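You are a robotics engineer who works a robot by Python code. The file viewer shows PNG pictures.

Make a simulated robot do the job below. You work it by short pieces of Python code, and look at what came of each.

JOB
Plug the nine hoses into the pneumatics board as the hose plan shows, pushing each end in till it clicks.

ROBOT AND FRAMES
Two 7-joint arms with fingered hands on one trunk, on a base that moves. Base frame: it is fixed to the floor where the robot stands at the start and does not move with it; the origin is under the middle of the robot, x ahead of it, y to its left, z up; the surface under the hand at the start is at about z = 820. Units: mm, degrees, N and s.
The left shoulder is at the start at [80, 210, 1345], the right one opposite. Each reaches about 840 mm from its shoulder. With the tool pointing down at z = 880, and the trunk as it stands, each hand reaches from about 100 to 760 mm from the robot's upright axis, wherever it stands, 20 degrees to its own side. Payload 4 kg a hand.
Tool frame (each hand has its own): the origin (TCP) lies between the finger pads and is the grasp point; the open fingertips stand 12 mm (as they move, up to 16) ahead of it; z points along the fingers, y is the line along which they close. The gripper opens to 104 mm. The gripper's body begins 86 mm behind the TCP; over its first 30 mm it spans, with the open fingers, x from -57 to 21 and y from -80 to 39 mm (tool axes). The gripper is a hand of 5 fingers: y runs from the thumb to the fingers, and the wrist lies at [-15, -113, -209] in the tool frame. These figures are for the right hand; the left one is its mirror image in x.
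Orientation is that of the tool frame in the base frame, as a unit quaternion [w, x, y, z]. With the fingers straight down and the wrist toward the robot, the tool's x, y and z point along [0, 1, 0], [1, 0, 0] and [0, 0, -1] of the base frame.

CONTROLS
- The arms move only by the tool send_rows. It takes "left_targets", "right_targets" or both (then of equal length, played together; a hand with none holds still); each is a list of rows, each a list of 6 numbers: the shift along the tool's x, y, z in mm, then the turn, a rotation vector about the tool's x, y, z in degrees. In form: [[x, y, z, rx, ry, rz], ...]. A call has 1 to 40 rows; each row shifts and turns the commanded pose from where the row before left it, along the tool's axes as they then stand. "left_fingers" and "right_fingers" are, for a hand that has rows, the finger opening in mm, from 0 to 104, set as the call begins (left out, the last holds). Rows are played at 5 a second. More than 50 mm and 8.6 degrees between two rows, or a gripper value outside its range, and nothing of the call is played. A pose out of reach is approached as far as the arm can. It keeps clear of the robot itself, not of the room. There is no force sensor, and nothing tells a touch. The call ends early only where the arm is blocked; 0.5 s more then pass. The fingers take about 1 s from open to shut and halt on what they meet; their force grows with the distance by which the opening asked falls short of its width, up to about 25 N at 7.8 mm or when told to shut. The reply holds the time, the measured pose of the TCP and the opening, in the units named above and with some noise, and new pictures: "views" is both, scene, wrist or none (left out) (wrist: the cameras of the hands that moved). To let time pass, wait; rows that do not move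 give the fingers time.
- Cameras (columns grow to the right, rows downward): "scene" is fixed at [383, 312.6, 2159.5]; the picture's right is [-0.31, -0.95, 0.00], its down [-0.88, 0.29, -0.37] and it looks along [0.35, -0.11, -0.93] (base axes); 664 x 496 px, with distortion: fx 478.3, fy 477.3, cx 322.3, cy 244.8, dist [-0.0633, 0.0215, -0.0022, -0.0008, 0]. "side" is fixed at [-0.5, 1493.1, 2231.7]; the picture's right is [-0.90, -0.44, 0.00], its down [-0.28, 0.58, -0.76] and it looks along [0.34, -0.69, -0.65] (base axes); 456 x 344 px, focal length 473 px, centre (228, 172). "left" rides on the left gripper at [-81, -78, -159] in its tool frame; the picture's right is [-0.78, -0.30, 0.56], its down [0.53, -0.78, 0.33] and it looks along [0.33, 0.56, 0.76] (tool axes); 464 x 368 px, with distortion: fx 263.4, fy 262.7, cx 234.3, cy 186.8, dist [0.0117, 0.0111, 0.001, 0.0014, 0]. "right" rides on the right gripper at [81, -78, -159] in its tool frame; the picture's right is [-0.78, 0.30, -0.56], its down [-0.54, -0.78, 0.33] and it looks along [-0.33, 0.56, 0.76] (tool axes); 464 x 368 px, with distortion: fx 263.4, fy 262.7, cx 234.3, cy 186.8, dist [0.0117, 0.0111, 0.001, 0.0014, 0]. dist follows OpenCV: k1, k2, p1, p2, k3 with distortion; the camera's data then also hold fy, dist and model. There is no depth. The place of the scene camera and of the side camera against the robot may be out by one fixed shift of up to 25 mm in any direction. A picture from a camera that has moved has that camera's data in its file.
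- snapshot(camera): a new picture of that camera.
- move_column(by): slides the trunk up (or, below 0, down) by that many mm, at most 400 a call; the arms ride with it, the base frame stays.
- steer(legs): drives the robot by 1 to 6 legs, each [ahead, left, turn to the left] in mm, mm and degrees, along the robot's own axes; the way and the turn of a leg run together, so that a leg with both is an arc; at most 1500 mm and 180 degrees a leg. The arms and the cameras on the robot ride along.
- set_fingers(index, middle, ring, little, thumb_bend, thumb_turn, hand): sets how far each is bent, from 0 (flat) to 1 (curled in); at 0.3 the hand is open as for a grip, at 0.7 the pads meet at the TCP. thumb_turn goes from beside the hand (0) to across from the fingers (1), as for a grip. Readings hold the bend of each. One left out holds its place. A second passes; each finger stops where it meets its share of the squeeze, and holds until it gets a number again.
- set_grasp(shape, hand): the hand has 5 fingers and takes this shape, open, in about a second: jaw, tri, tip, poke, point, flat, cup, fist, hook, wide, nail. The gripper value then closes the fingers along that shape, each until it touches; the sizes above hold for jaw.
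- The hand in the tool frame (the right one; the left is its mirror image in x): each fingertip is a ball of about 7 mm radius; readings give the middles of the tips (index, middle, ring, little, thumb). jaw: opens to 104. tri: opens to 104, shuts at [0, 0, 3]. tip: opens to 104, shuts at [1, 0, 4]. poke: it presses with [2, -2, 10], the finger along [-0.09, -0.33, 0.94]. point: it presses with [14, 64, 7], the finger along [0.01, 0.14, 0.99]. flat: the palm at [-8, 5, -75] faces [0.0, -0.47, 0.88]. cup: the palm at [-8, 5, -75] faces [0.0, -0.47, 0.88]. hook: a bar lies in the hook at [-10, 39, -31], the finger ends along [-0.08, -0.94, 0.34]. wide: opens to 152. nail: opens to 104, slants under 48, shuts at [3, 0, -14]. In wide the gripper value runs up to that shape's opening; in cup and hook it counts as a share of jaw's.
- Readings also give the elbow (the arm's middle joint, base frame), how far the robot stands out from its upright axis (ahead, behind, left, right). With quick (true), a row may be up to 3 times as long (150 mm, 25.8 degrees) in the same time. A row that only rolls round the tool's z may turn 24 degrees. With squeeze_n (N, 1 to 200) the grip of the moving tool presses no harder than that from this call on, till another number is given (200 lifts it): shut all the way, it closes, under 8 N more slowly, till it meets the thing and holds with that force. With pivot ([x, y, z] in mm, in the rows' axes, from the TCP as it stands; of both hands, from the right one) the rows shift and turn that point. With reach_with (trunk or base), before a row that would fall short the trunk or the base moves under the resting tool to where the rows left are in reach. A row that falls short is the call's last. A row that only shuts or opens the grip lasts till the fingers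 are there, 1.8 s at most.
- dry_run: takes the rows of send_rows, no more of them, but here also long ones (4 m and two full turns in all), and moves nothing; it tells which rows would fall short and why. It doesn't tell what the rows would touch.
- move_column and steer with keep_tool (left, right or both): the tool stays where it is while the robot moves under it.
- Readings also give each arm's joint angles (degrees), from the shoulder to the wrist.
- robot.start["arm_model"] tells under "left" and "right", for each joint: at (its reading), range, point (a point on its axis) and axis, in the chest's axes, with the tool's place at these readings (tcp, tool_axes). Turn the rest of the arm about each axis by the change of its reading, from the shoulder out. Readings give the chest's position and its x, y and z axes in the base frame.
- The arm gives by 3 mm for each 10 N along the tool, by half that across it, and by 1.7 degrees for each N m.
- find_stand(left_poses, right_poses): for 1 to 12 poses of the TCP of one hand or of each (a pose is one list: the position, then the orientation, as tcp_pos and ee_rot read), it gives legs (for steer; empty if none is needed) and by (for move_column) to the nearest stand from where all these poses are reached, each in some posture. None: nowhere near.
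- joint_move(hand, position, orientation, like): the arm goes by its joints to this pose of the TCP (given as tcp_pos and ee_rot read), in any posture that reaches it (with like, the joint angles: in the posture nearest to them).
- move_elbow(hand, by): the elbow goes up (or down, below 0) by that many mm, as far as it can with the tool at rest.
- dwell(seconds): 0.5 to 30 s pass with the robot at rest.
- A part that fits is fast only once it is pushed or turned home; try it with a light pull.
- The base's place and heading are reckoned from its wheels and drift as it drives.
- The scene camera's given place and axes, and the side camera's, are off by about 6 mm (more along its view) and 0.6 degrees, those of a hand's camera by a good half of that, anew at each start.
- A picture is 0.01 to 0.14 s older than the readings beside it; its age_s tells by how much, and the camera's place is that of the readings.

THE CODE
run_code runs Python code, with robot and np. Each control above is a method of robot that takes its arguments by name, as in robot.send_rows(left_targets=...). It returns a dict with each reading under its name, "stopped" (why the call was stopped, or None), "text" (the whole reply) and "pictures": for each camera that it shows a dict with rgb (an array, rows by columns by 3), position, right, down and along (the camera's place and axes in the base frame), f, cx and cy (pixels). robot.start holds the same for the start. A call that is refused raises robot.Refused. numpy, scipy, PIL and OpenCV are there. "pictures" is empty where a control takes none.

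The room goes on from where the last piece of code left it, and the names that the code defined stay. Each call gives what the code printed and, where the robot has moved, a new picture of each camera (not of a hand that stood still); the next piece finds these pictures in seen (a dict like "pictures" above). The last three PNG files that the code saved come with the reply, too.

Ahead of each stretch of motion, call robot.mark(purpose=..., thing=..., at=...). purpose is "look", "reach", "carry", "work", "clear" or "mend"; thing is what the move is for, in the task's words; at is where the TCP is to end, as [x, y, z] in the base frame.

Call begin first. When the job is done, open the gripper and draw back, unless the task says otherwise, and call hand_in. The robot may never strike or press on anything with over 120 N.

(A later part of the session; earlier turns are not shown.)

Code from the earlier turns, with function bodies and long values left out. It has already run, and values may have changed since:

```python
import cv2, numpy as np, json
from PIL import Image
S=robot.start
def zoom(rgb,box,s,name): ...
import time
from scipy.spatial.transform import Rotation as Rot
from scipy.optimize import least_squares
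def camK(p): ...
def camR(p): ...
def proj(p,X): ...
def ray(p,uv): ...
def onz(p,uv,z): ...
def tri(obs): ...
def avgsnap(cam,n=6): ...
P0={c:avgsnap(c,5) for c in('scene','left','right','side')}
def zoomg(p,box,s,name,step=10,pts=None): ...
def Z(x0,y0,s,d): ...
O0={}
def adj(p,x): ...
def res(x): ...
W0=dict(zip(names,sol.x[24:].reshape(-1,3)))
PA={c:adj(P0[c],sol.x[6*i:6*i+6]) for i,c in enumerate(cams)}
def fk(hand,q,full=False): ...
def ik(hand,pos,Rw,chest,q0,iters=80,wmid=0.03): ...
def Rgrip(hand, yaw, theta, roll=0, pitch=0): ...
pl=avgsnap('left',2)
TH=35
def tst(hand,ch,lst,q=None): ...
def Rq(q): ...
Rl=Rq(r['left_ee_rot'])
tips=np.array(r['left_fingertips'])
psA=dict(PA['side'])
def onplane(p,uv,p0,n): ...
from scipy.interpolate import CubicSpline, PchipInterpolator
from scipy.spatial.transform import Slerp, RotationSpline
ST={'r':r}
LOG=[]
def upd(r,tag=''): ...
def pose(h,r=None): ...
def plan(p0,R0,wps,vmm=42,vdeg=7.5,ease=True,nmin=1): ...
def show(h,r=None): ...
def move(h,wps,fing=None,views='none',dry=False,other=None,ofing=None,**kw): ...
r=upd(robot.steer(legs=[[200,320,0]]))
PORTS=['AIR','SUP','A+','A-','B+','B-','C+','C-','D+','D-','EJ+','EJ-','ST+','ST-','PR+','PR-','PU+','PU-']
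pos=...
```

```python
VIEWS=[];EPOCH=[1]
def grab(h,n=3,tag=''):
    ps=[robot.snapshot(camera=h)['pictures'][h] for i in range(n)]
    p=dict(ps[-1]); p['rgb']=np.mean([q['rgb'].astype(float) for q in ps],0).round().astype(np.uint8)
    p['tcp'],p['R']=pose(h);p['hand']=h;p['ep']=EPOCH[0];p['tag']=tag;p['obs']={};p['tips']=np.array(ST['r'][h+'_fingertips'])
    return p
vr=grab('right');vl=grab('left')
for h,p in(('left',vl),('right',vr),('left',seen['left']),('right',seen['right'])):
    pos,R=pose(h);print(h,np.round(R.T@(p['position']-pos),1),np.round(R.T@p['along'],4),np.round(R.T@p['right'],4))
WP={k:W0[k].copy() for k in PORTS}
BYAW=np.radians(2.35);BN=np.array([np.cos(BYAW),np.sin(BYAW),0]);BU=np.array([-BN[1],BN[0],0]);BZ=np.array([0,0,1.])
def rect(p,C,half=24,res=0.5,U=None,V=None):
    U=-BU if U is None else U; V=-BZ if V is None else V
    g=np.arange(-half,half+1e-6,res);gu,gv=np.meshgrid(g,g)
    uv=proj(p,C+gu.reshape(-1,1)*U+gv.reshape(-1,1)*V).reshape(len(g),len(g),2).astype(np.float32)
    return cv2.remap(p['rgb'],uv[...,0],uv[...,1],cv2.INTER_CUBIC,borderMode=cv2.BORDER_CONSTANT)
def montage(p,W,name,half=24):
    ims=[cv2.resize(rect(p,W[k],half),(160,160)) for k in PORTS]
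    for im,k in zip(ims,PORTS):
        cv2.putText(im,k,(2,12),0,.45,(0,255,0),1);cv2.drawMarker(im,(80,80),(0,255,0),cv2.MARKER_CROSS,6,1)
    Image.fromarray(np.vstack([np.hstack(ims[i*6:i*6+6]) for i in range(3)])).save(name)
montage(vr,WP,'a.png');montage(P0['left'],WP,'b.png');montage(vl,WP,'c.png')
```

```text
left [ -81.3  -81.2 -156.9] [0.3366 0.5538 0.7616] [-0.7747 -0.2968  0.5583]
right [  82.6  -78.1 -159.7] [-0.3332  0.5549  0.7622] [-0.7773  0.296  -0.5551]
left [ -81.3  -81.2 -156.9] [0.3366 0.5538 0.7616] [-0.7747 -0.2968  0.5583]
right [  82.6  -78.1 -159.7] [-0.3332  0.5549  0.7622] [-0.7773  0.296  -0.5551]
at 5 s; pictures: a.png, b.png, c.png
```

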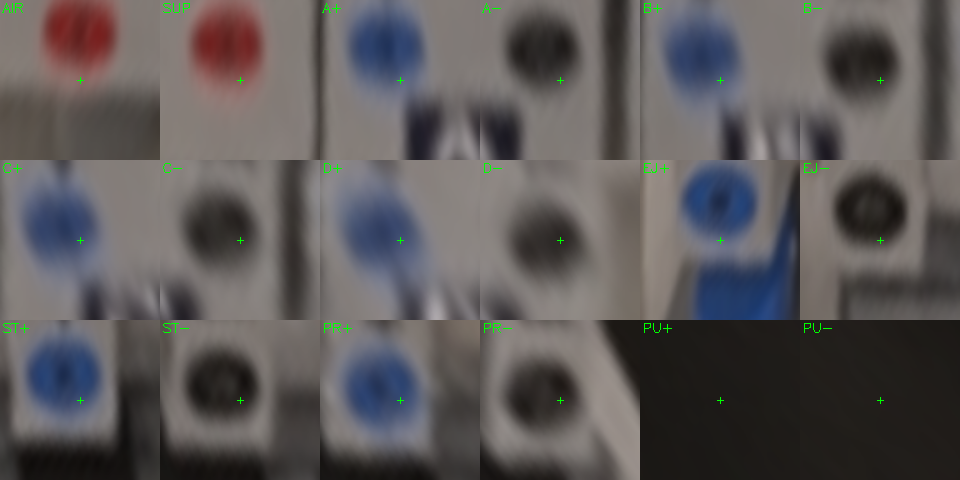

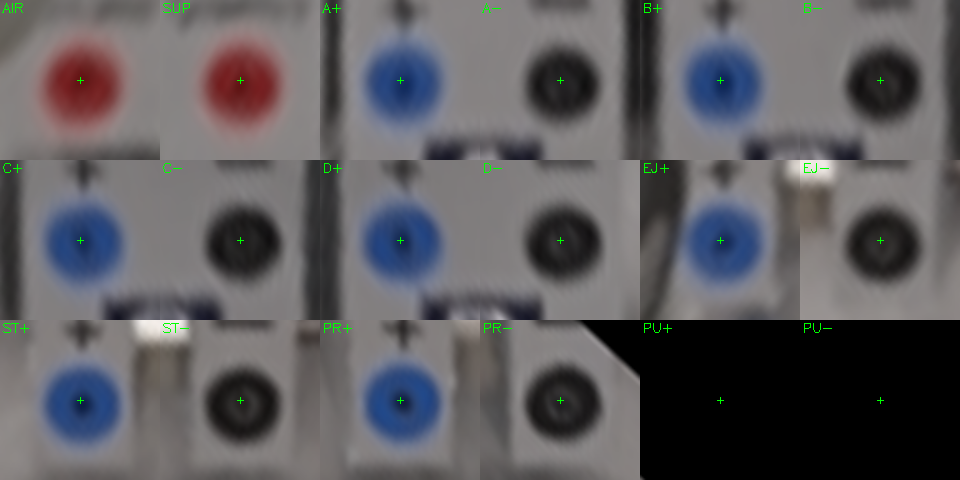

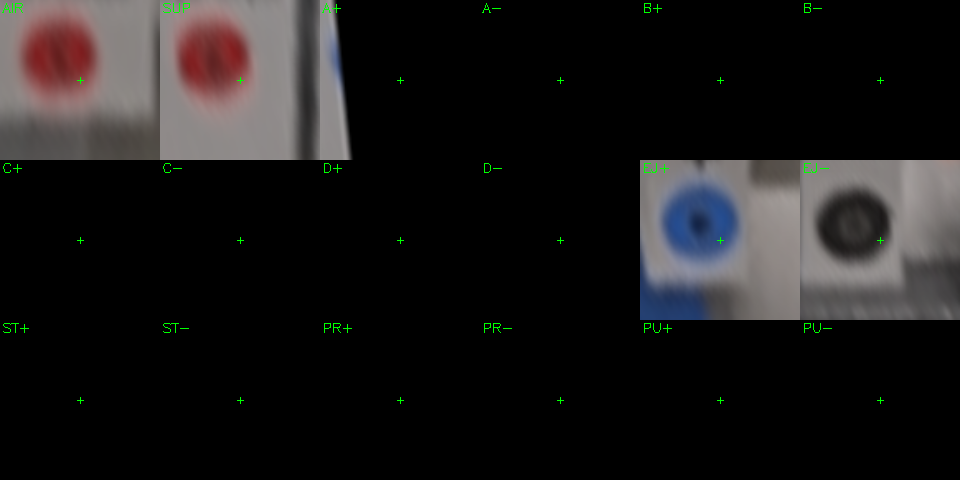

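```python
print(pl['position'],P0['left']['position'],pl['along'],P0['left']['along'])
def portmask(im,k):
    f=im.astype(float)
    if k in('AIR','SUP'): m=(f[...,0]-f[...,1])/(f[...,0]+f[...,1]+10); return np.clip((m-0.14)/0.22,0,1)
    if k[-1]=='+': m=(f[...,2]-f[...,0])/(f[...,2]+f[...,0]+10); return np.clip((m-0.08)/0.26,0,1)
    g=f.mean(2); bg=np.percentile(g,70); return np.clip((0.78*bg-g)/(0.32*bg),0,1)
def findport(p,C,k,search=10):
    half=16+search;res=.5
    uv=proj(p,[C+13*BU,C-13*BU,C+13*BZ,C-13*BZ])
    if (camR(p)@(C-p['position']))[2]<40 or (uv<1).any() or (uv[:,0]>p['rgb'].shape[1]-2).any() or (uv[:,1]>p['rgb'].shape[0]-2).any(): return None
    im=rect(p,C,half,res);m=portmask(im,k)
    g=np.arange(-16,16+1e-6,res);rr=np.hypot(*np.meshgrid(g,g))
    T=((rr<10.5)&(rr>5)).astype(np.float32);T/=T.sum();T2=((rr>12)&(rr<14.5)).astype(np.float32);T-=T2/T2.sum()
    sc=cv2.matchTemplate(m.astype(np.float32),T,cv2.TM_CCORR);iy,ix=np.unravel_index(sc.argmax(),sc.shape)
    c=np.array([ix*res-search,iy*res-search]);G=np.arange(-half,half+1e-6,res);gu,gv=np.meshgrid(G,G)
    for it in range(8):
        d=np.hypot(gu-c[0],gv-c[1]);w=np.where(d<7,1,m)*np.clip((14-d)/1.0,0,1)
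        c=np.array([(w*gu).sum(),(w*gv).sum()])/w.sum()
    rad=np.sqrt(w.sum()*res*res/np.pi)
    X=C-c[0]*BU-c[1]*BZ
    return proj(p,X)[0],float(sc.max()),rad,c
NOM={'left':(np.array([-82,-81.4,-157.5]),np.array([[-.7748,-.2963,.5584],[0,0,0],[.3358,.5555,.7607]])),'right':(np.array([82,-78.2,-160.1]),np.array([[-.777,.2956,-.5558],[0,0,0],[-.3338,.5552,.7618]]))}
for h in NOM:
    M=NOM[h][1];M[1]=np.cross(M[2],M[0]);U,_,Vt=np.linalg.svd(M);NOM[h]=(NOM[h][0],U@Vt)
def detect(v,q=None,search=10,verbose=True,minsc=.62):
    q=q or v; v['obs']={}
    for k in PORTS:
        if k in DONE: continue
        o=findport(q,WP[k],k,search)
        if o is None: continue
        ok=o[1]>minsc and 10<o[2]<12.4
        if verbose: print(k,'%.2f r%.1f'%(o[1],o[2]),np.round(o[3],1),'' if ok else 'X',end=' | ')
        if ok: v['obs'][k]=o[0]
    if verbose: print()
DONE=set()
V0=[]
for h in('left','right'):
    v=dict(P0[h]);v['tcp'],v['R']=pose(h,S);v['hand']=h;v['ep']=0;v['tag']='start';detect(v);V0.append(v)
detect(vr,search=16,minsc=.5);detect(vl,search=16)
```

```text
[ 323.6  352.  1489.8] [ 323.7  352.1 1489.5] [ 0.5542  0.3323 -0.7632] [ 0.555   0.3328 -0.7624]
AIR 0.85 r10.6 [0.6 1.8]  | SUP 0.88 r10.7 [0.7 1.5]  | A+ 0.82 r11.2 [1.1 1.2]  | A- 0.97 r11.0 [0.8 1.5]  | B+ 0.83 r11.3 [1.  1.2]  | B- 0.98 r11.2 [1.3 1.4]  | C+ 0.83 r11.5 [1.3 1.2]  | C- 0.98 r11.1 [1. 1.]  | D+ 0.84 r11.5 [0.8 0.9]  | D- 0.98 r11.3 [1.  1.1]  | EJ+ 0.84 r11.3 [1.2 1.1]  | EJ- 0.98 r11.3 [1.  1.7]  | ST+ 0.90 r11.4 [0.8 1.5]  | ST- 0.99 r11.1 [0.9 1.8]  | PR+ 0.90 r11.6 [0.8 1. ]  | PR- 1.00 r11.3 [1.  1.1]  | 
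SUP 0.92 r11.1 [ 4.1 -3.4]  | A+ 0.87 r10.8 [ 4.1 -3.3]  | A- 0.98 r11.1 [ 3.4 -2.4]  | B+ 0.86 r10.8 [ 2.9 -2.1]  | B- 0.97 r11.1 [ 2.8 -1.1]  | C+ 0.84 r10.9 [ 2.6 -0.9]  | C- 0.97 r11.0 [ 2.4 -0.3]  | D+ 0.81 r10.6 [ 2.2 -0.2]  | D- 0.96 r10.9 [2.3 1. ]  | ST+ 0.95 r11.2 [ 3.7 -2.1]  | ST- 0.99 r11.1 [ 2.9 -1. ]  | PR+ 0.92 r11.1 [ 2.3 -1. ]  | PR- 0.97 r10.7 [2.5 0.2]  | PU+ 0.87 r10.8 [2.2 0.7]  | PU- 0.97 r11.4 [3.  1.4]  | 
AIR 0.82 r10.5 [  0.  -14.6]  | SUP 0.75 r10.0 [ -3.7 -10.9]  | A+ 0.67 r9.9 [ -4.1 -10. ] X | A- 0.89 r10.5 [-5.3 -8.8]  | B+ 0.56 r9.4 [-5.6 -7.2] X | B- 0.88 r10.4 [-5.6 -5.1]  | C+ 0.51 r9.2 [-5.9 -4.3] X | C- 0.85 r10.3 [-6.  -3.1]  | D+ 0.43 r9.0 [-5.5 -1.9] X | D- 0.80 r10.0 [-3.9  0.7]  | EJ+ 0.85 r10.5 [  0.1 -11.6]  | EJ- 0.95 r10.6 [-2.8 -8.9]  | ST+ 0.82 r10.4 [-4.8 -7.3]  | ST- 0.89 r10.2 [-5.5 -4.5]  | PR+ 0.70 r10.0 [-5.5 -3. ] X | PR- 0.86 r10.1 [-5.4 -1.3]  | PU+ 0.00 r7.0 [-16. -16.] X | PU- 0.00 r7.0 [ 13.5 -14.5] X | 
AIR 0.86 r10.7 [-6.2 -7.2]  | SUP 0.86 r10.4 [-8.1 -6.5]  | EJ+ 0.91 r11.3 [-5.9 -5.2]  | EJ- 0.98 r10.8 [-7.9 -4.5]  |
at 5 s; pictures: none, as the robot has not moved
```

```python
VIEWS=V0+[vr,vl]
r=move('right',[([700,375,960],Rgrip('right',92,TH))],fing=32)
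v=grab('right',3,'above L1');detect(v,search=16);VIEWS.append(v)
print(np.round(v['R'].T@(v['position']-v['tcp']),1))
zoomg(v,(0,0,464,368),3,'a.png',20)
```

```text
13 rows err [-0.8 -0.1  1. ] [ 0.33  0.04 -0.21]
right t 8.3 pos [699.2 374.9 961. ] w 31.9 tips [0.4, 23.3, 4.3] [0.1, -24.5, 2.9] q [  32.   51. -100.   89.   21.  -38.   90.] el [ 463.  -37. 1158.]
AIR 0.98 r11.3 [ 5.9 -2.4]  | SUP 0.98 r11.5 [ 1.2 -0.7]  | A+ 0.98 r11.4 [ 0.4 -0.3]  | A- 0.34 r12.4 [ 6.2 10.1] X | B+ 0.00 r7.0 [-16. -16.] X | B- 0.00 r7.0 [ 13.5 -16. ] X | C+ 0.00 r7.0 [-16. -16.] X | EJ- 1.00 r11.4 [2.7 1.7]  | ST+ 1.00 r11.5 [-0.1  2.2]  | ST- 1.00 r11.5 [-1.6  3. ]  | 
[  83.1  -78.5 -160.8]
at 8 s; pictures: scene, right, side, a.png
```

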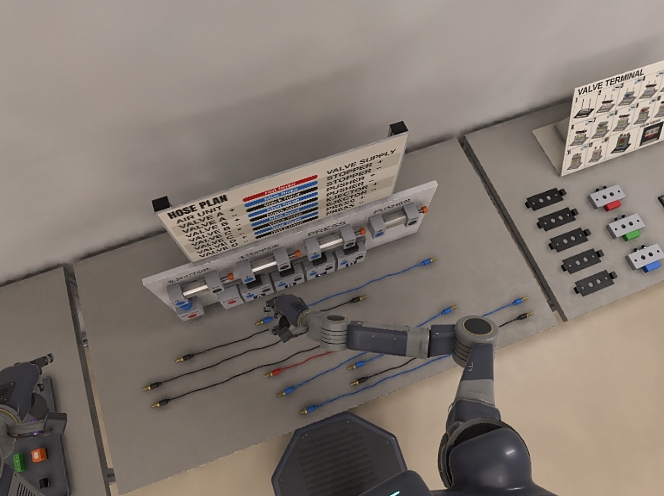

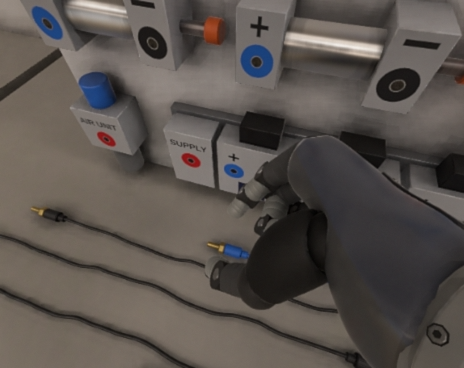

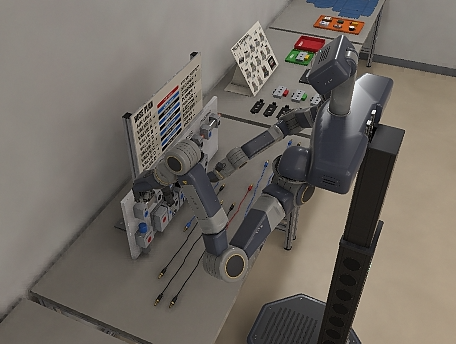

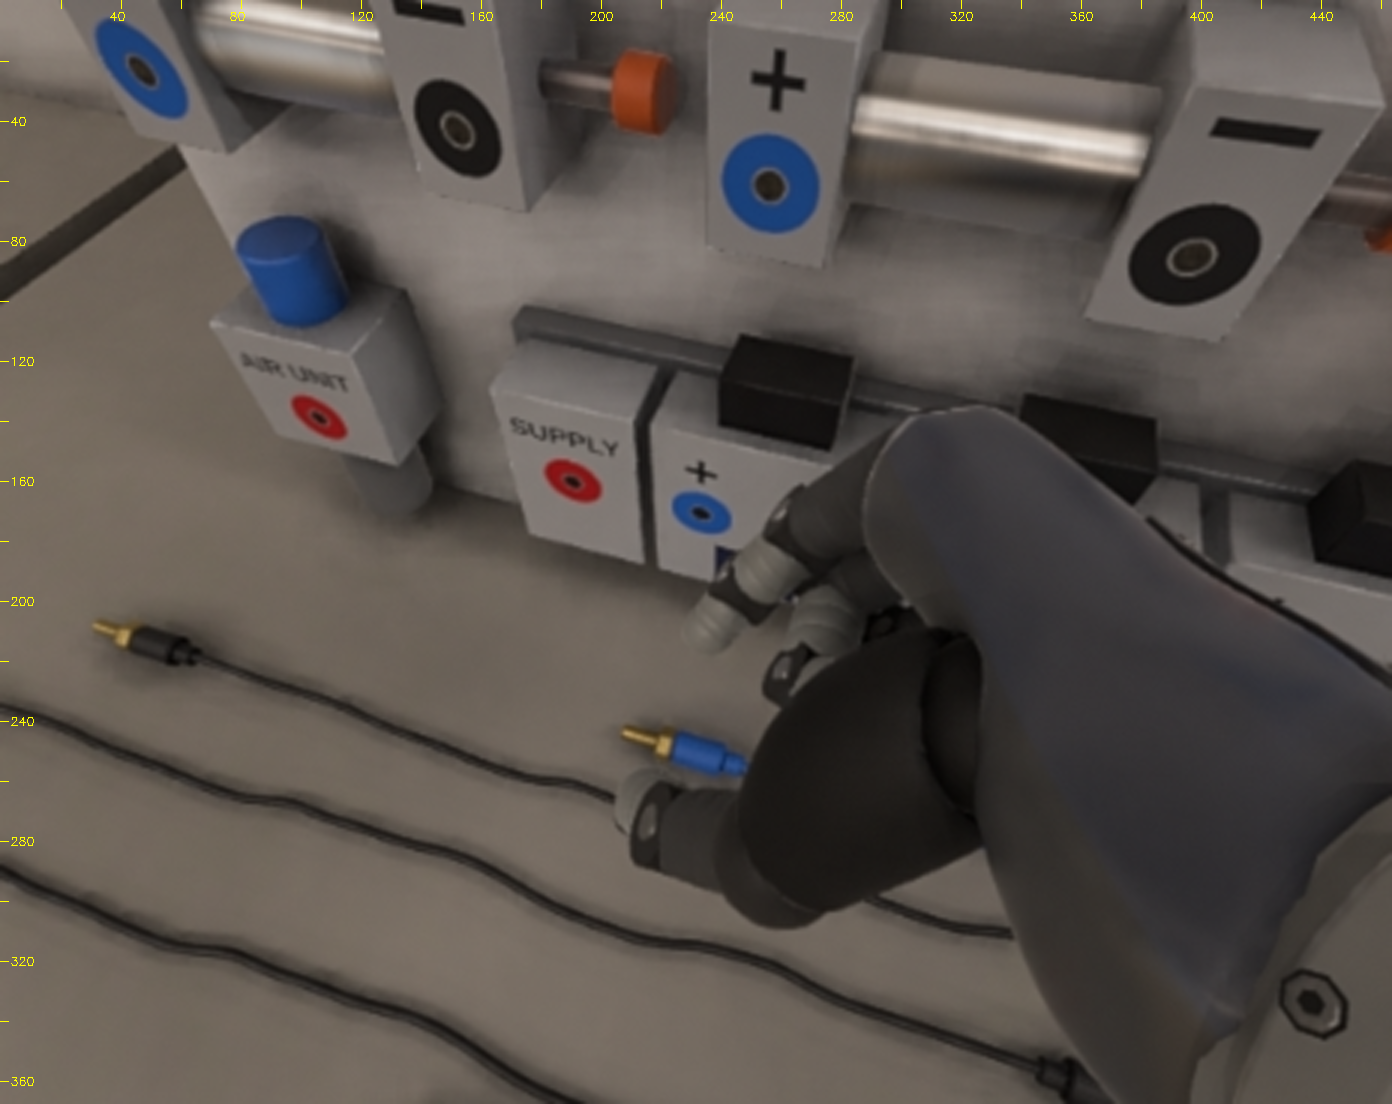

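```python
v['obs']['EJ+']=np.array([47.0,23.0])
VIEWS[-1]['obs'].pop('EJ+')
CAL={'he':{'left':np.zeros(6),'right':np.zeros(6)},'ep':{0:np.zeros(3),1:np.zeros(3)}}
EPC={0:np.array([0,0,0.]),1:np.array([200,320,0.])}
B0=np.array([796.,315.,916.])
def rv(x): return Rot.from_rotvec(np.radians(x)).as_matrix()
def epT(e,x=None):
    x=CAL['ep'][e] if x is None else x
    R=rv([0,0,x[2]]); return R, EPC[e]-R@EPC[e]+np.array([x[0],x[1],0])
def vpose(v,he=None,ep=None,dv=None):
    # corrected camera (world frame)
    he=CAL['he'][v['hand']] if he is None else he
    dv=v.get('dv',np.zeros(6)) if dv is None else dv
    Re,te=epT(v['ep'],ep)
    if 'M0' not in v: v['M0']=camR(v)
    M=v['M0']; Rt=M.T@NOM[v['hand']][1]   # tool axes from camera data
    pos=v['position']+Rt@he[:3]+dv[:3]
    Mc=(rv(dv[3:])@Rt@rv(he[3:])@NOM[v['hand']][1].T)
    return Re@pos+te,(Re@Mc).T
def W(v,**k):
    pos,M=vpose(v,**k);q={kk:v[kk] for kk in('f','fy','cx','cy','dist','rgb')}
    q['position']=pos;q['right'],q['down'],q['along']=M;return q
def fproj(v,pos,M,X):
    Xc=(X-pos)@M.T;x=Xc[...,0]/Xc[...,2];y=Xc[...,1]/Xc[...,2];k1,k2,p1,p2,_=v['dist'];r2=x*x+y*y;f=1+k1*r2+k2*r2*r2
    return np.stack([v['f']*(x*f+2*p1*x*y+p2*(r2+2*x*x))+v['cx'],v['fy']*(y*f+p1*(r2+2*y*y)+2*p2*x*y)+v['cy']],-1)
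UP=np.array([k[:2] in('EJ','ST','PR','PU') for k in PORTS])
def portsfrom(b):
    # b: x at y=315, yaw, z lower, z upper, dx upper, dx AIR, 18 u's
    yaw=np.radians(b[1]);n=np.array([np.cos(yaw),np.sin(yaw),0]);u=np.array([-n[1],n[0],0])
    X=np.array([b[0],315,0])+np.outer(b[6:24],u)+np.outer(UP*b[4]+(np.arange(18)==0)*b[5],n)
    X[:,2]=np.where(UP,b[3],b[2]);return X,n,u
CAL['b']=np.r_[796,2.35,916,1044,0,0,[(W0[k][1]-315)/np.cos(BYAW) for k in PORTS]]
XP={}  # extra static points
from scipy.sparse import lil_matrix
def BA(views=None,verbose=True,sv=(0.3,0.06)):
    global BN,BU,BYAW
    views=[v for v in (views or VIEWS) if len(v['obs'])]
    eps=sorted({v['ep'] for v in views}-{0});xn=sorted({k for v in views for k in v['obs'] if k not in PORTS})
    for e in eps: CAL['ep'].setdefault(e,CAL['ep'][e-1].copy())
    x0=np.r_[CAL['b'],CAL['he']['left'],CAL['he']['right'],np.ravel([CAL['ep'][e] for e in eps]),np.ravel([XP[k] for k in xn]),np.ravel([v.get('dv',np.zeros(6)) for v in views])]
    ie=36;ix=ie+3*len(eps);iv=ix+3*len(xn);al=PORTS+xn
    idx=[[al.index(k) for k in v['obs']] for v in views];ob=[np.array(list(v['obs'].values())) for v in views]
    def parts(x):
        X=np.vstack([portsfrom(x[:24])[0],x[ix:iv].reshape(-1,3)]);out=[]
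        for i,v in enumerate(views):
            he=x[24:30] if v['hand']=='left' else x[30:36]
            ep=np.zeros(3) if v['ep']==0 else x[ie+3*eps.index(v['ep']):][:3]
            pos,M=vpose(v,he,ep,x[iv+6*i:iv+6*i+6])
            out.append(fproj(v,pos,M,X[idx[i]])-ob[i])
        return out
    def f(x):
        o=[(a/0.25).ravel() for a in parts(x)]
        return np.concatenate(o+[x[iv:]/np.tile([sv[0]]*3+[sv[1]]*3,len(views)),x[24:36]/np.tile([2.5]*3+[.3]*3,2),x[4:6]/0.5,x[ie:ix]/np.tile([30,30,3],len(eps))])
    m=len(f(x0));Sp=lil_matrix((m,len(x0)),dtype=int);k=0
    for i,v in enumerate(views):
        n=2*len(idx[i]);Sp[k:k+n,:36]=1;Sp[k:k+n,ix:iv]=1;Sp[k:k+n,iv+6*i:iv+6*i+6]=1
        if v['ep']: j=ie+3*eps.index(v['ep']);Sp[k:k+n,j:j+3]=1
        k+=n
    for j in list(range(iv,len(x0)))+list(range(24,36))+[4,5]+list(range(ie,ix)): Sp[k,j]=1;k+=1
    from scipy.optimize._numdiff import approx_derivative,group_columns
    Sp=Sp.tocsr();gr=group_columns(Sp)
    s=least_squares(f,x0,jac=lambda x:approx_derivative(f,x,method='2-point',abs_step=1e-4,sparsity=(Sp,gr)).toarray(),loss='soft_l1',f_scale=2,max_nfev=25,x_scale='jac');x=s.x
    CAL['b']=x[:24];CAL['he']={'left':x[24:30],'right':x[30:36]}
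    for j,e in enumerate(eps): CAL['ep'][e]=x[ie+3*j:ie+3*j+3]
    for j,k in enumerate(xn): XP[k]=x[ix+3*j:ix+3*j+3]
    for i,v in enumerate(views): v['dv']=x[iv+6*i:iv+6*i+6]
    X,BN,BU=portsfrom(x[:24]);BYAW=np.radians(x[1])
    for k,p in zip(PORTS,X): WP[k]=p
    sd=np.sqrt(np.diag(np.linalg.pinv(s.jac.T@s.jac)))
    if verbose:
        print('board',np.round(x[:6],2),'sd',np.round(sd[:6],2));print('he L',np.round(x[24:30],2),np.round(sd[24:30],2));print('he R',np.round(x[30:36],2),np.round(sd[30:36],2));print('ep',{e:np.round(CAL['ep'][e],2) for e in eps[-3:]})
        for v,a in list(zip(views,parts(x)))[-8:]: print(' ',v['hand'],v['tag'],len(a),'rms %.2f max %.2f'%(np.sqrt((a**2).mean()),np.abs(a).max()),np.round(v['dv'],2))
np.set_printoptions(suppress=True,linewidth=160)
BA()
print(np.round(CAL['b'][6:],1))
zoomg(v,(195,195,275,285),14,'a.png',10)
zoomg(v,(20,195,80,235),18,'b.png',10)
```

```text
board [ 798.75    2.17  906.72 1036.05   -0.07   -0.01] sd [2.87 0.21 1.96 1.58 0.33 0.3 ]
he L [ 0.57  0.94  1.18  0.19 -0.02  0.16] [1.64 1.95 1.65 0.15 0.12 0.19]
he R [-2.26 -0.7   2.6   0.08 -0.12 -0.27] [2.33 1.96 1.49 0.1  0.09 0.18]
ep {1: array([-0.96, -4.56,  0.16])}
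  left start 16 rms 0.05 max 0.17 [ 0.    0.05 -0.05  0.01  0.02  0.01]
  right start 15 rms 0.03 max 0.08 [-0.   -0.05  0.02 -0.01  0.   -0.  ]
  right  11 rms 0.06 max 0.15 [-0.01 -0.05  0.01 -0.01  0.01  0.01]
  left  4 rms 0.06 max 0.10 [ 0.01 -0.04  0.04 -0.01 -0.01 -0.01]
  right above L1 6 rms 0.04 max 0.07 [ 0.    0.09 -0.01  0.02 -0.01 -0.  ]
[ 252.8  141.4   89.7   43.9   -1.8  -47.5  -93.5 -139.2 -184.8 -230.7  248.9  155.4   73.7  -19.8 -101.4 -195.  -276.5 -370.1]
at 8 s; pictures: a.png, b.png
```

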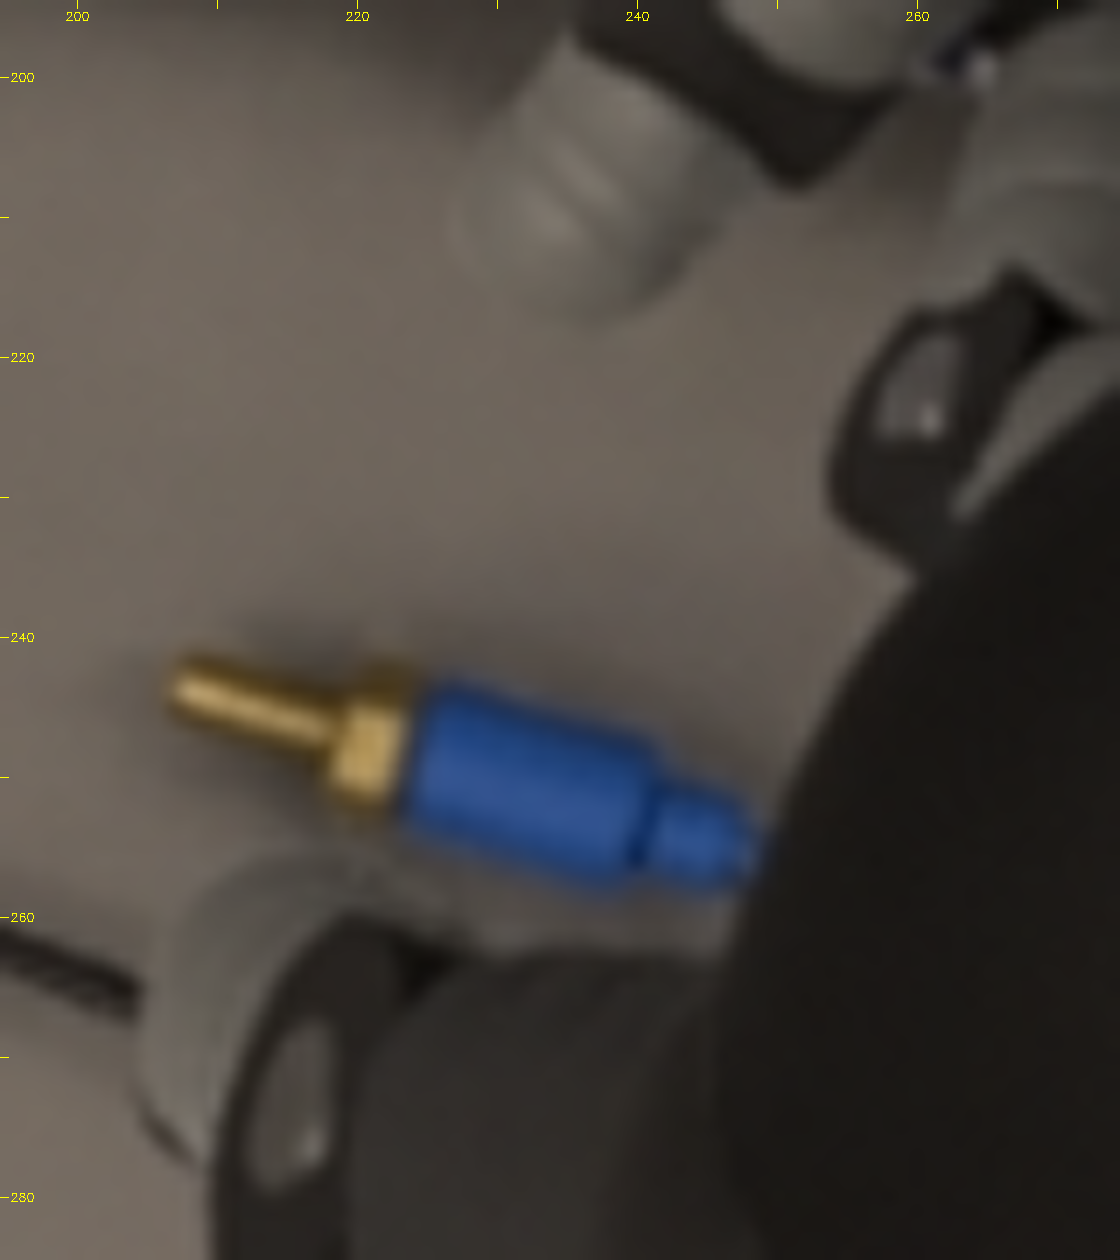

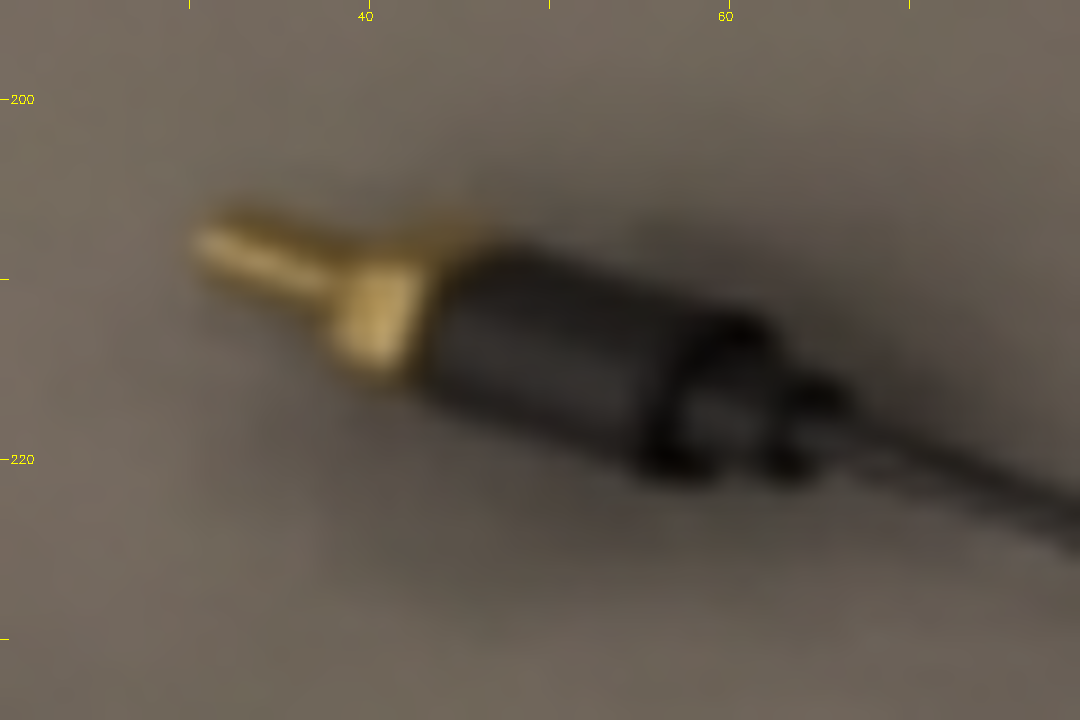

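```python
SHP=dict(Lb=21.,Rb=7.,Lc=6.,Rc=6.6,Lp=16.,Rp=2.9,Lr=8.,Rr=4.8)
def parts_of(sh):
    h=sh['Lb']/2
    return [(-h-sh['Lr'],-h,sh['Rr']),(-h,h,sh['Rb']),(h,h+sh['Lc'],sh['Rc']),(h+sh['Lc'],h+sh['Lc']+sh['Lp'],sh['Rp'])]
def axis_from(yaw,pitch):
    y,p=np.radians([yaw,pitch]);return np.array([np.cos(y)*np.cos(p),np.sin(y)*np.cos(p),np.sin(p)])
SS=6
def render(q,M,box,C,a,sh,sig=0.75):
    x0,y0,x1,y1=box;H,Wd=(y1-y0)*SS,(x1-x0)*SS
    w=q['position']-C; e1=w-a*(w@a);dist=np.linalg.norm(e1);e1/=dist;e2=np.cross(a,e1)
    lab=np.zeros((H,Wd),np.uint8);P=parts_of(sh)
    order=sorted(range(4),key=lambda i:-max(P[i][0]-w@a,w@a-P[i][1],0)-(0 if P[i][0]<w@a<P[i][1] else 1e-3))
    def px(X): return np.round(((fproj(q,q['position'],M,X)-[x0,y0]+.5)*SS-.5)*16).astype(np.int32)
    NF=8;th=np.linspace(0,2*np.pi,25)
    for i in order:
        s0,s1,rad=P[i];m=np.arccos(rad/dist);ph=np.arcsin(np.linspace(-1,1,2*NF+1))*m/(np.pi/2)
        ring=rad*(np.outer(np.cos(ph),e1)+np.outer(np.sin(ph),e2));A=px(C+s0*a+ring);B=px(C+s1*a+ring)
        for j in range(NF):
            cv2.fillPoly(lab,[np.vstack([A[2*j:2*j+3],B[2*j:2*j+3][::-1]])],1+i*(NF+1)+j,8,4)
        for s_,vis in((s0,w@a<s0),(s1,w@a>s1)):
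            if vis: cv2.fillConvexPoly(lab,px(C+s_*a+rad*(np.outer(np.cos(th),e1)+np.outer(np.sin(th),e2))),1+i*(NF+1)+NF,8,4)
    u=(np.arange(NF)+.5)/NF*2-1;out=[]
    for i in range(4):
        for b in(np.r_[np.ones(NF),0],np.r_[u,0],np.r_[u*u-.33,0],np.r_[np.zeros(NF),1]):
            lut=np.zeros(256,np.float32);lut[1+i*(NF+1):1+(i+1)*(NF+1)]=b
            out.append(cv2.GaussianBlur(cv2.resize(cv2.LUT(lab,lut),(x1-x0,y1-y0),interpolation=cv2.INTER_AREA),(0,0),sig))
    return np.array(out)
def prep(q,C,a,sh,occ=None,margin=3.0,smin=None):
    M=camR(q);P=parts_of(sh);uv=proj(q,[C+a*P[0][0],C+a*P[3][1]]);sc=q['f']/np.linalg.norm(C-q['position']);pad=int(9*sc*1.4+margin+4)
    H,Wd=q['rgb'].shape[:2]
    box=(max(int(uv[:,0].min())-pad,0),max(int(uv[:,1].min())-pad,0),min(int(uv[:,0].max())+pad,Wd),min(int(uv[:,1].max())+pad,H))
    B=render(q,M,box,C,a,sh);cov=sum(B[4*i]+B[4*i+3] for i in range(4))
    mask=cv2.distanceTransform((cov<.5).astype(np.uint8),cv2.DIST_L2,5)<margin
    yy,xx=np.mgrid[box[1]:box[3],box[0]:box[2]]
    u0=proj(q,C+a*(P[0][0]+2 if smin is None else smin))[0];d=uv[1]-uv[0];d/=np.linalg.norm(d)
    mask&=((xx-u0[0])*d[0]+(yy-u0[1])*d[1])>0
    if occ is not None: mask&=~occ[box[1]:box[3],box[0]:box[2]]
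    s=((xx-u0[0])*d[0]+(yy-u0[1])*d[1]);t=(-(xx-u0[0])*d[1]+(yy-u0[1])*d[0]);s=s/max(s[mask].max(),1)*2-1;t=t/max(np.abs(t[mask]).max(),1)
    return dict(q=q,M=M,box=box,mask=mask,I=q['rgb'][box[1]:box[3],box[0]:box[2]].astype(float),bg=np.array([s*0+1,s,t,s*t,s*s]))
def vres(d,C,a,sh,full=False):
    B=render(d['q'],d['M'],d['box'],C,a,sh);cov=sum(B[4*i]+B[4*i+3] for i in range(4))
    A=np.concatenate([B,d['bg']*(1-cov)]);Am=A[:,d['mask']].T;y=d['I'][d['mask']]
    c=np.linalg.solve(Am.T@Am+1e-3*np.eye(len(A)),Am.T@y)
    if full: return np.einsum('kij,kc->ijc',A,c)
    return (Am@c-y).ravel()
def gn(f,x0,step,it=8):
    x=np.array(x0,float);step=np.array(step,float);r0=f(x);lam=1e-3
    for k in range(it):
        J=np.array([(f(x+np.eye(len(x))[i]*step[i])-f(x-np.eye(len(x))[i]*step[i]))/(2*step[i]) for i in range(len(x))]).T
        H=J.T@J;ok=False
        for tr in range(5):
            dx=-np.linalg.solve(H+lam*np.diag(np.diag(H)),J.T@r0)
            cands=[(f(x+dx*m),m) for m in(1,2)];r1,m=min(cands,key=lambda c:c[0]@c[0])
            if r1@r1<r0@r0: x=x+dx*m;r0=r1;lam/=5;ok=True;break
            lam=max(lam*10,1e-2)
        if not ok or (np.abs(dx)<0.1*step).all(): break
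    return x,r0,np.sqrt(np.diag(np.linalg.pinv(H)))
def outline(q,C,a,sh=None):
    sh=sh or SHP;w=q['position']-C;e1=w-a*(w@a);e1/=np.linalg.norm(e1);e2=np.cross(a,e1);th=np.linspace(0,2*np.pi,25);out=[]
    for s0,s1,rad in parts_of(sh):
        for sg in(1,-1): out.append(proj(q,[C+a*s0+sg*rad*e2,C+a*s1+sg*rad*e2]))
        for s_ in(s0,s1): out.append(proj(q,C+a*s_+rad*(np.outer(np.cos(th[:13]-np.pi/2),e1)+np.outer(np.sin(th[:13]-np.pi/2),e2))))
    return out
def overlay(q,C,a,size=600,half=None,extra=(),sh=None):
    uv=proj(q,C+a*6)[0];half=half or int(38*q['f']/np.linalg.norm(C-q['position']))+3;s=size/(2*half)
    x0,y0=uv[0]-half,uv[1]-half
    im=cv2.warpAffine(q['rgb'],np.array([[s,0,-x0*s],[0,s,-y0*s]]),(size,size),flags=cv2.INTER_CUBIC)
    im=np.clip(255*(im/255.)**0.75,0,255).astype(np.uint8)
    for L in outline(q,C,a,sh): cv2.polylines(im,[np.round((L-[x0,y0])*s*16).astype(np.int32)],False,(0,255,0),1,cv2.LINE_AA,4)
    for X in extra: cv2.drawMarker(im,tuple(int(t) for t in np.round((proj(q,X)[0]-[x0,y0])*s)),(255,0,255),cv2.MARKER_CROSS,10,1)
    return im
def sv(ims,name): Image.fromarray(np.hstack(ims)).save(name)
qs=[W(VIEWS[i]) for i in(0,1,2,4)]
tip,_=tri([(qs[0],O0['left']['t1L']),(qs[1],O0['right']['t1L']),(qs[3],(206.8,243.4))]);print(tip,_)
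a0=axis_from(92,0);C0=tip-a0*32.5
sv([overlay(q,C0,a0,400) for q in qs],'a.png')
keys=list(SHP)
x=np.r_[C0,92,0,[SHP[k] for k in keys]]
t=time.time()
for rep in range(3):
    ds=[prep(q,x[:3],axis_from(*x[3:5]),dict(zip(keys,x[5:]))) for q in qs]
    def f(x): return np.concatenate([vres(d,x[:3],axis_from(*x[3:5]),dict(zip(keys,x[5:])))/8 for d in ds]+[(x[5:]-[SHP[k] for k in keys])/1.0])
    x,r0,sd=gn(f,x,[.25]*3+[1,1]+[.25]*8)
    print(np.round(x,2),np.round(sd[:5],2),r0.std(),time.time()-t)
sv([overlay(q,x[:3],axis_from(*x[3:5]),400,sh=dict(zip(keys,x[5:]))) for q in qs],'b.png')
```

```text
[734.25428966 417.16114594 827.65713215] [array([-0.2, -0.1]), array([-0. ,  0.1]), array([0.1, 0.3])]
[736.13 384.63 827.67  92.62  -0.15  20.69   5.95   5.51   5.98  16.11   2.55   7.04   4.51] [0.03 0.04 0.05 0.1  0.17] 0.716425267078772 3.5281364917755127
[736.13 384.63 827.67  92.62  -0.15  20.69   5.95   5.51   5.98  16.11   2.55   7.04   4.51] [0.03 0.04 0.06 0.1  0.18] 0.7239204541448275 4.630716562271118
[736.13 384.63 827.67  92.62  -0.15  20.69   5.95   5.51   5.98  16.11   2.55   7.04   4.51] [0.03 0.04 0.06 0.1  0.18] 0.7239204541448275 5.640402793884277
at 8 s; pictures: a.png, b.png
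```

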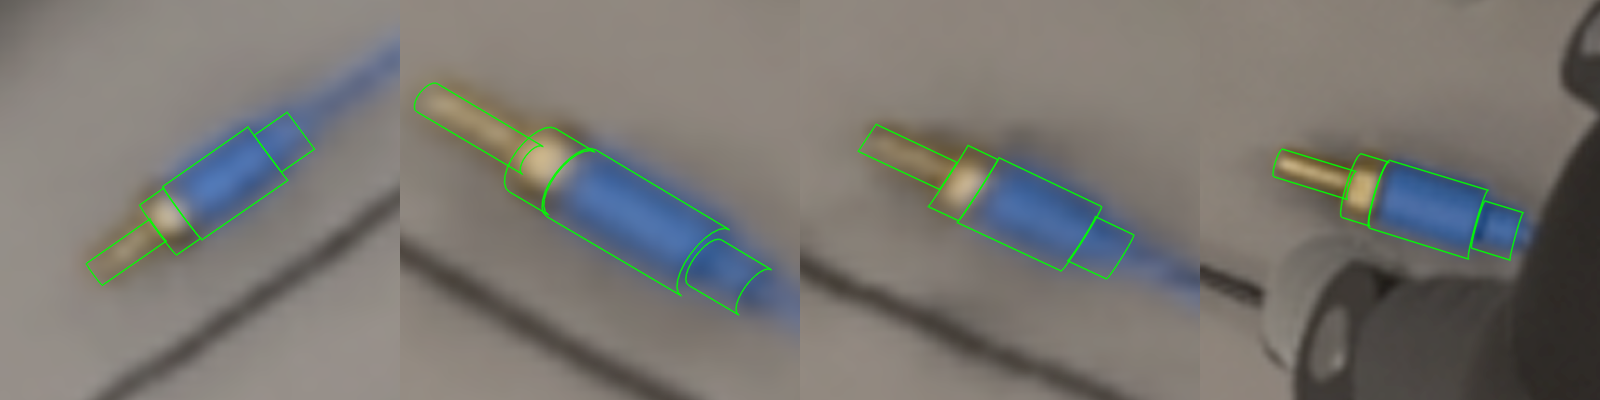

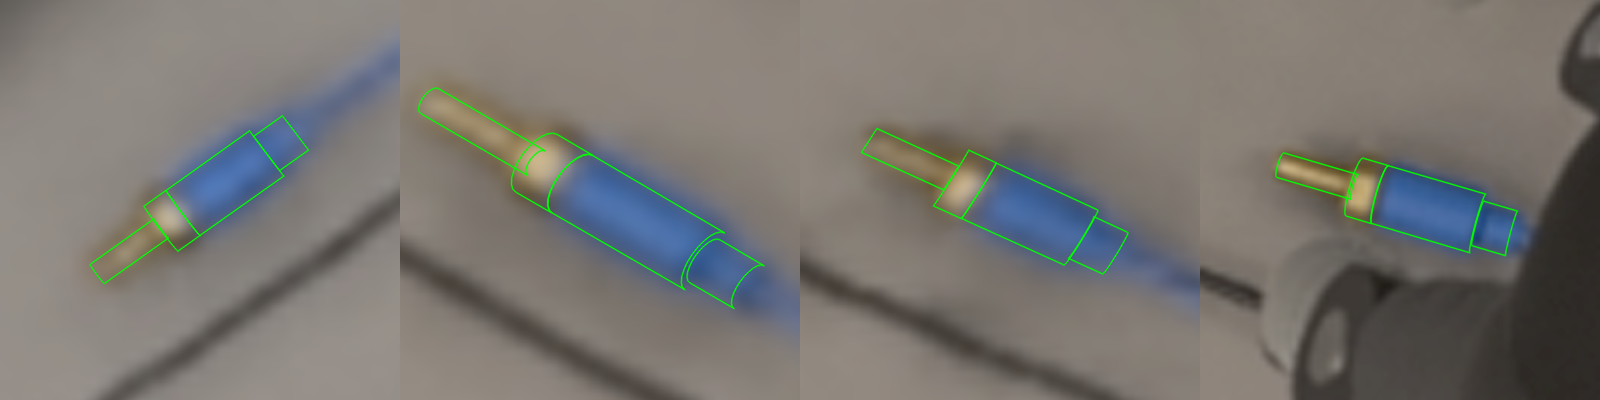

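```python
SHP.update(Lb=20.7,Rb=6.4,Lc=5.5,Rc=6.2,Lp=16.1,Rp=2.7,Lr=7.2,Rr=4.5)
PL1=(x[:3].copy(),x[3])
def w2r(p,R=None):
    Re,te=epT(EPOCH[0]); p=Re.T@(np.array(p,float)-te)
    return p if R is None else (p,Re.T@R)
def r2w(p,R=None):
    Re,te=epT(EPOCH[0]); p=Re@np.array(p,float)+te
    return p if R is None else (p,Re@R)
def campred(h,p,R):
    M=(R@rv(CAL['he'][h][3:])@NOM[h][1].T).T
    q={k:VIEWS[0][k] for k in('f','fy','cx','cy','dist')};q['position']=np.array(p)+R@(NOM[h][0]+CAL['he'][h][:3]);q['right'],q['down'],q['along']=M;return q
def tcpw(v):
    pos,M=vpose(v);h=v['hand'];R=M.T@NOM[h][1]@rv(CAL['he'][h][3:]).T
    return pos-R@(NOM[h][0]+CAL['he'][h][:3]),R
pw,Rw=tcpw(v);print(pw,r2w(v['tcp']))
zoomg(v,(195,185,295,305),10,'a.png',10,proj(W(v),pw+v['tips']@Rw.T))
for pos,yaw,th in [([570,520,950],-87,65),([560,500,930],-87,60),([560,540,950],-92,55)]:
    q=campred('left',pos,Rgrip('left',yaw,th));print(np.round(q['position']),np.round(proj(q,[PL1[0],WP['B+'],WP['B+']-50*BN,WP['ST+'],WP['C+']])).tolist())
Rg=Rgrip('right',PL1[1],TH);TIPM=np.array([0,-0.5,3.5])
g=PL1[0]-Rg@TIPM
move('right',[w2r(g+[0,0,22],Rg)],other=[w2r([560,620,1120],Rgrip('left',-88,30)),w2r([560,530,950],Rgrip('left',-90,58))],dry=True)
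```

```text
[697.66242773 371.85588586 962.09720733] [698.08030824 371.77647168 961.        ]
[ 484.  623. 1090.] [[243.0, 184.0], [290.0, 133.0], [302.0, 153.0], [308.0, 45.0], [324.0, 142.0]]
[ 475.  590. 1079.] [[245.0, 166.0], [293.0, 109.0], [306.0, 129.0], [303.0, 6.0], [332.0, 118.0]]
[ 482.  624. 1106.] [[259.0, 165.0], [298.0, 105.0], [313.0, 124.0], [303.0, 12.0], [335.0, 108.0]]
13 rows: every row is in reach
left fingertips at the last pose, as now bent (base frame): [[616.0, 530.0, 950.0], [556.0, 577.0, 968.0], [552.0, 592.0, 959.0], [551.0, 604.0, 952.0], [498.0, 531.0, 950.0]]
right fingertips at the last pose, as now bent (base frame): [[760.0, 388.0, 849.0], [735.0, 351.0, 886.0], [732.0, 333.0, 884.0], [732.0, 320.0, 883.0], [713.0, 386.0, 850.0]]
at 8 s; pictures: scene, side, a.png
```

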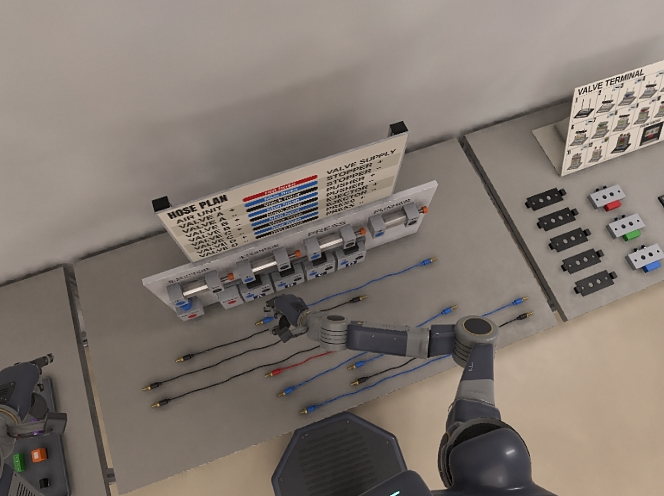

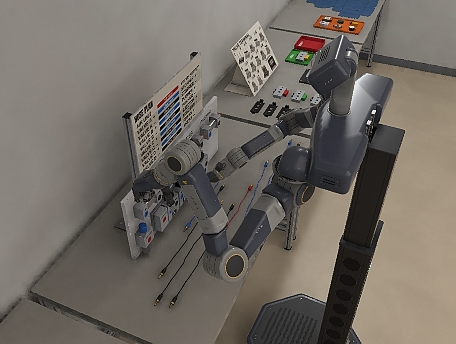

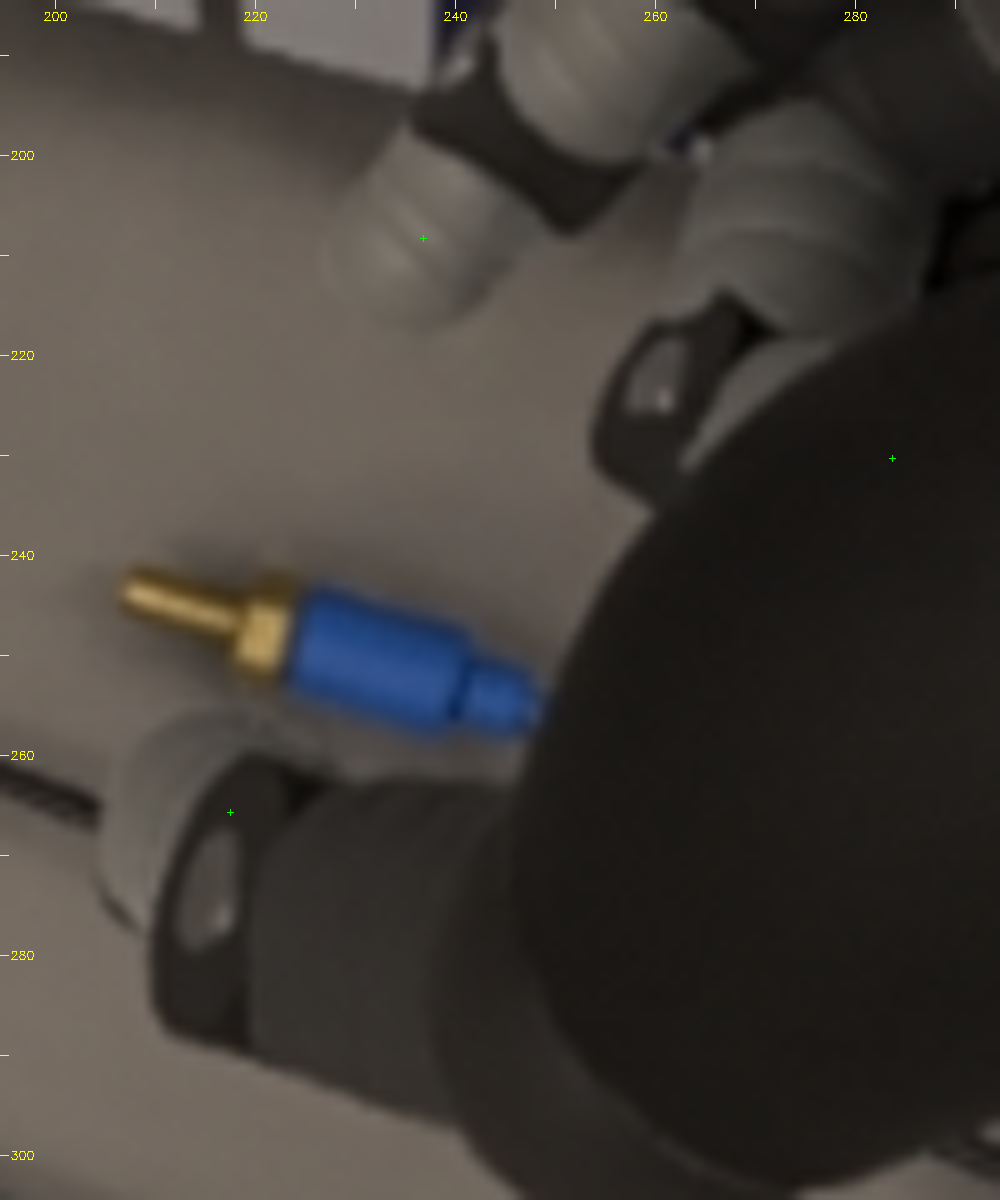

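```python
r=move('right',[w2r(g+[0,0,20],Rg)],fing=24,other=[w2r([560,620,1120],Rgrip('left',-88,30)),w2r([560,530,950],Rgrip('left',-90,58))],ofing=24)
show('left')
def look(h,tag,n=3,search=8,verbose=False):
    v=grab(h,n,tag);detect(v,W(v),search=search,verbose=verbose,minsc=.7);VIEWS.append(v);return v
v=look('right','over L1',verbose=True);vl=look('left','ready',verbose=True)
BA()
zoomg(v,(100,100,380,330),4,'a.png',20)
zoomg(vl,(180,0,464,260),5,'b.png',20)
```

```text
13 rows err [ 0.6 -1.5 -0.8] [-0.1  -0.25 -0.07]
right t 12.1 pos [738.5 384.2 849.7] w 22.7 tips [-0.1, 18.3, 4.5] [-1.0, -20.7, 3.2] q [ 19.  44. -96.  60.  18. -19.  88.] el [ 471.   19. 1130.]
left t 12.1 pos [560.2 532.1 949.8] w 24.2 tips [0.0, 19.2, 3.9] [-0.1, -20.2, 2.6] q [ 86.  -7. -32.  92.  60. -99. -29.] el [ 267.  477. 1048.]
AIR 0.96 r11.8 [-0.1  0.7]  | SUP 0.97 r11.9 [-0.9  1. ]  | A+ 0.96 r11.9 [-1.   1.2]  | A- 0.86 r11.7 [-1.3  1.2]  | B+ 0.92 r11.5 [-0.6  0.7]  | 
AIR 0.95 r11.9 [ 1.7 -0.5]  | SUP 0.96 r11.7 [ 1.5 -0.6]  | A+ 0.89 r12.0 [ 1.5 -0.7]  | A- 0.90 r11.9 [ 1.9 -0.5]  | B+ 0.17 r7.1 [-0.3 -6.7] X | B- 0.25 r8.8 [ 0.8 -2.3] X | C+ 0.44 r8.1 [ 0.8 -6.3] X | C- 0.50 r10.1 [ 0.5 -1.8] X | D+ 0.00 r7.0 [-8. -8.] X | D- 0.02 r7.2 [12.2  3.1] X | ST+ 0.94 r11.8 [ 1.4 -0.7]  | ST- 0.99 r11.5 [ 0.9 -0.8]  | PR+ 0.93 r11.6 [ 0.5 -0.9]  | PR- 0.99 r11.2 [-0.1 -1. ]  | PU+ 0.86 r11.3 [-0.6 -1. ]  | 
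board [ 799.49    2.19  906.59 1036.32    0.06    0.24] sd [2.23 0.15 0.93 0.86 0.25 0.24]
he L [ 1.56  0.7  -0.55  0.21 -0.02  0.17] [1.09 1.84 0.9  0.11 0.07 0.14]
he R [-2.83 -0.37  1.13  0.12 -0.09 -0.35] [1.   1.85 0.74 0.08 0.06 0.12]
ep {1: array([-1.11, -2.4 ,  0.09])}
  left start 16 rms 0.06 max 0.20 [-0.    0.05 -0.07  0.01  0.03  0.01]
  right start 15 rms 0.05 max 0.14 [ 0.   -0.05  0.04 -0.01 -0.   -0.01]
  right  11 rms 0.07 max 0.12 [ 0.02 -0.09  0.06 -0.03 -0.01  0.  ]
  left  4 rms 0.07 max 0.12 [ 0.04 -0.11  0.07 -0.04 -0.03 -0.02]
  right above L1 6 rms 0.08 max 0.20 [-0.01  0.45 -0.24  0.03  0.02  0.02]
  right over L1 5 rms 0.18 max 0.28 [-0.02 -0.22  0.2   0.01 -0.02  0.01]
  left ready 9 rms 0.09 max 0.28 [-0.03  0.05 -0.07  0.03  0.   -0.01]
at 12 s; pictures: scene, right, left, side, a.png, b.png
```

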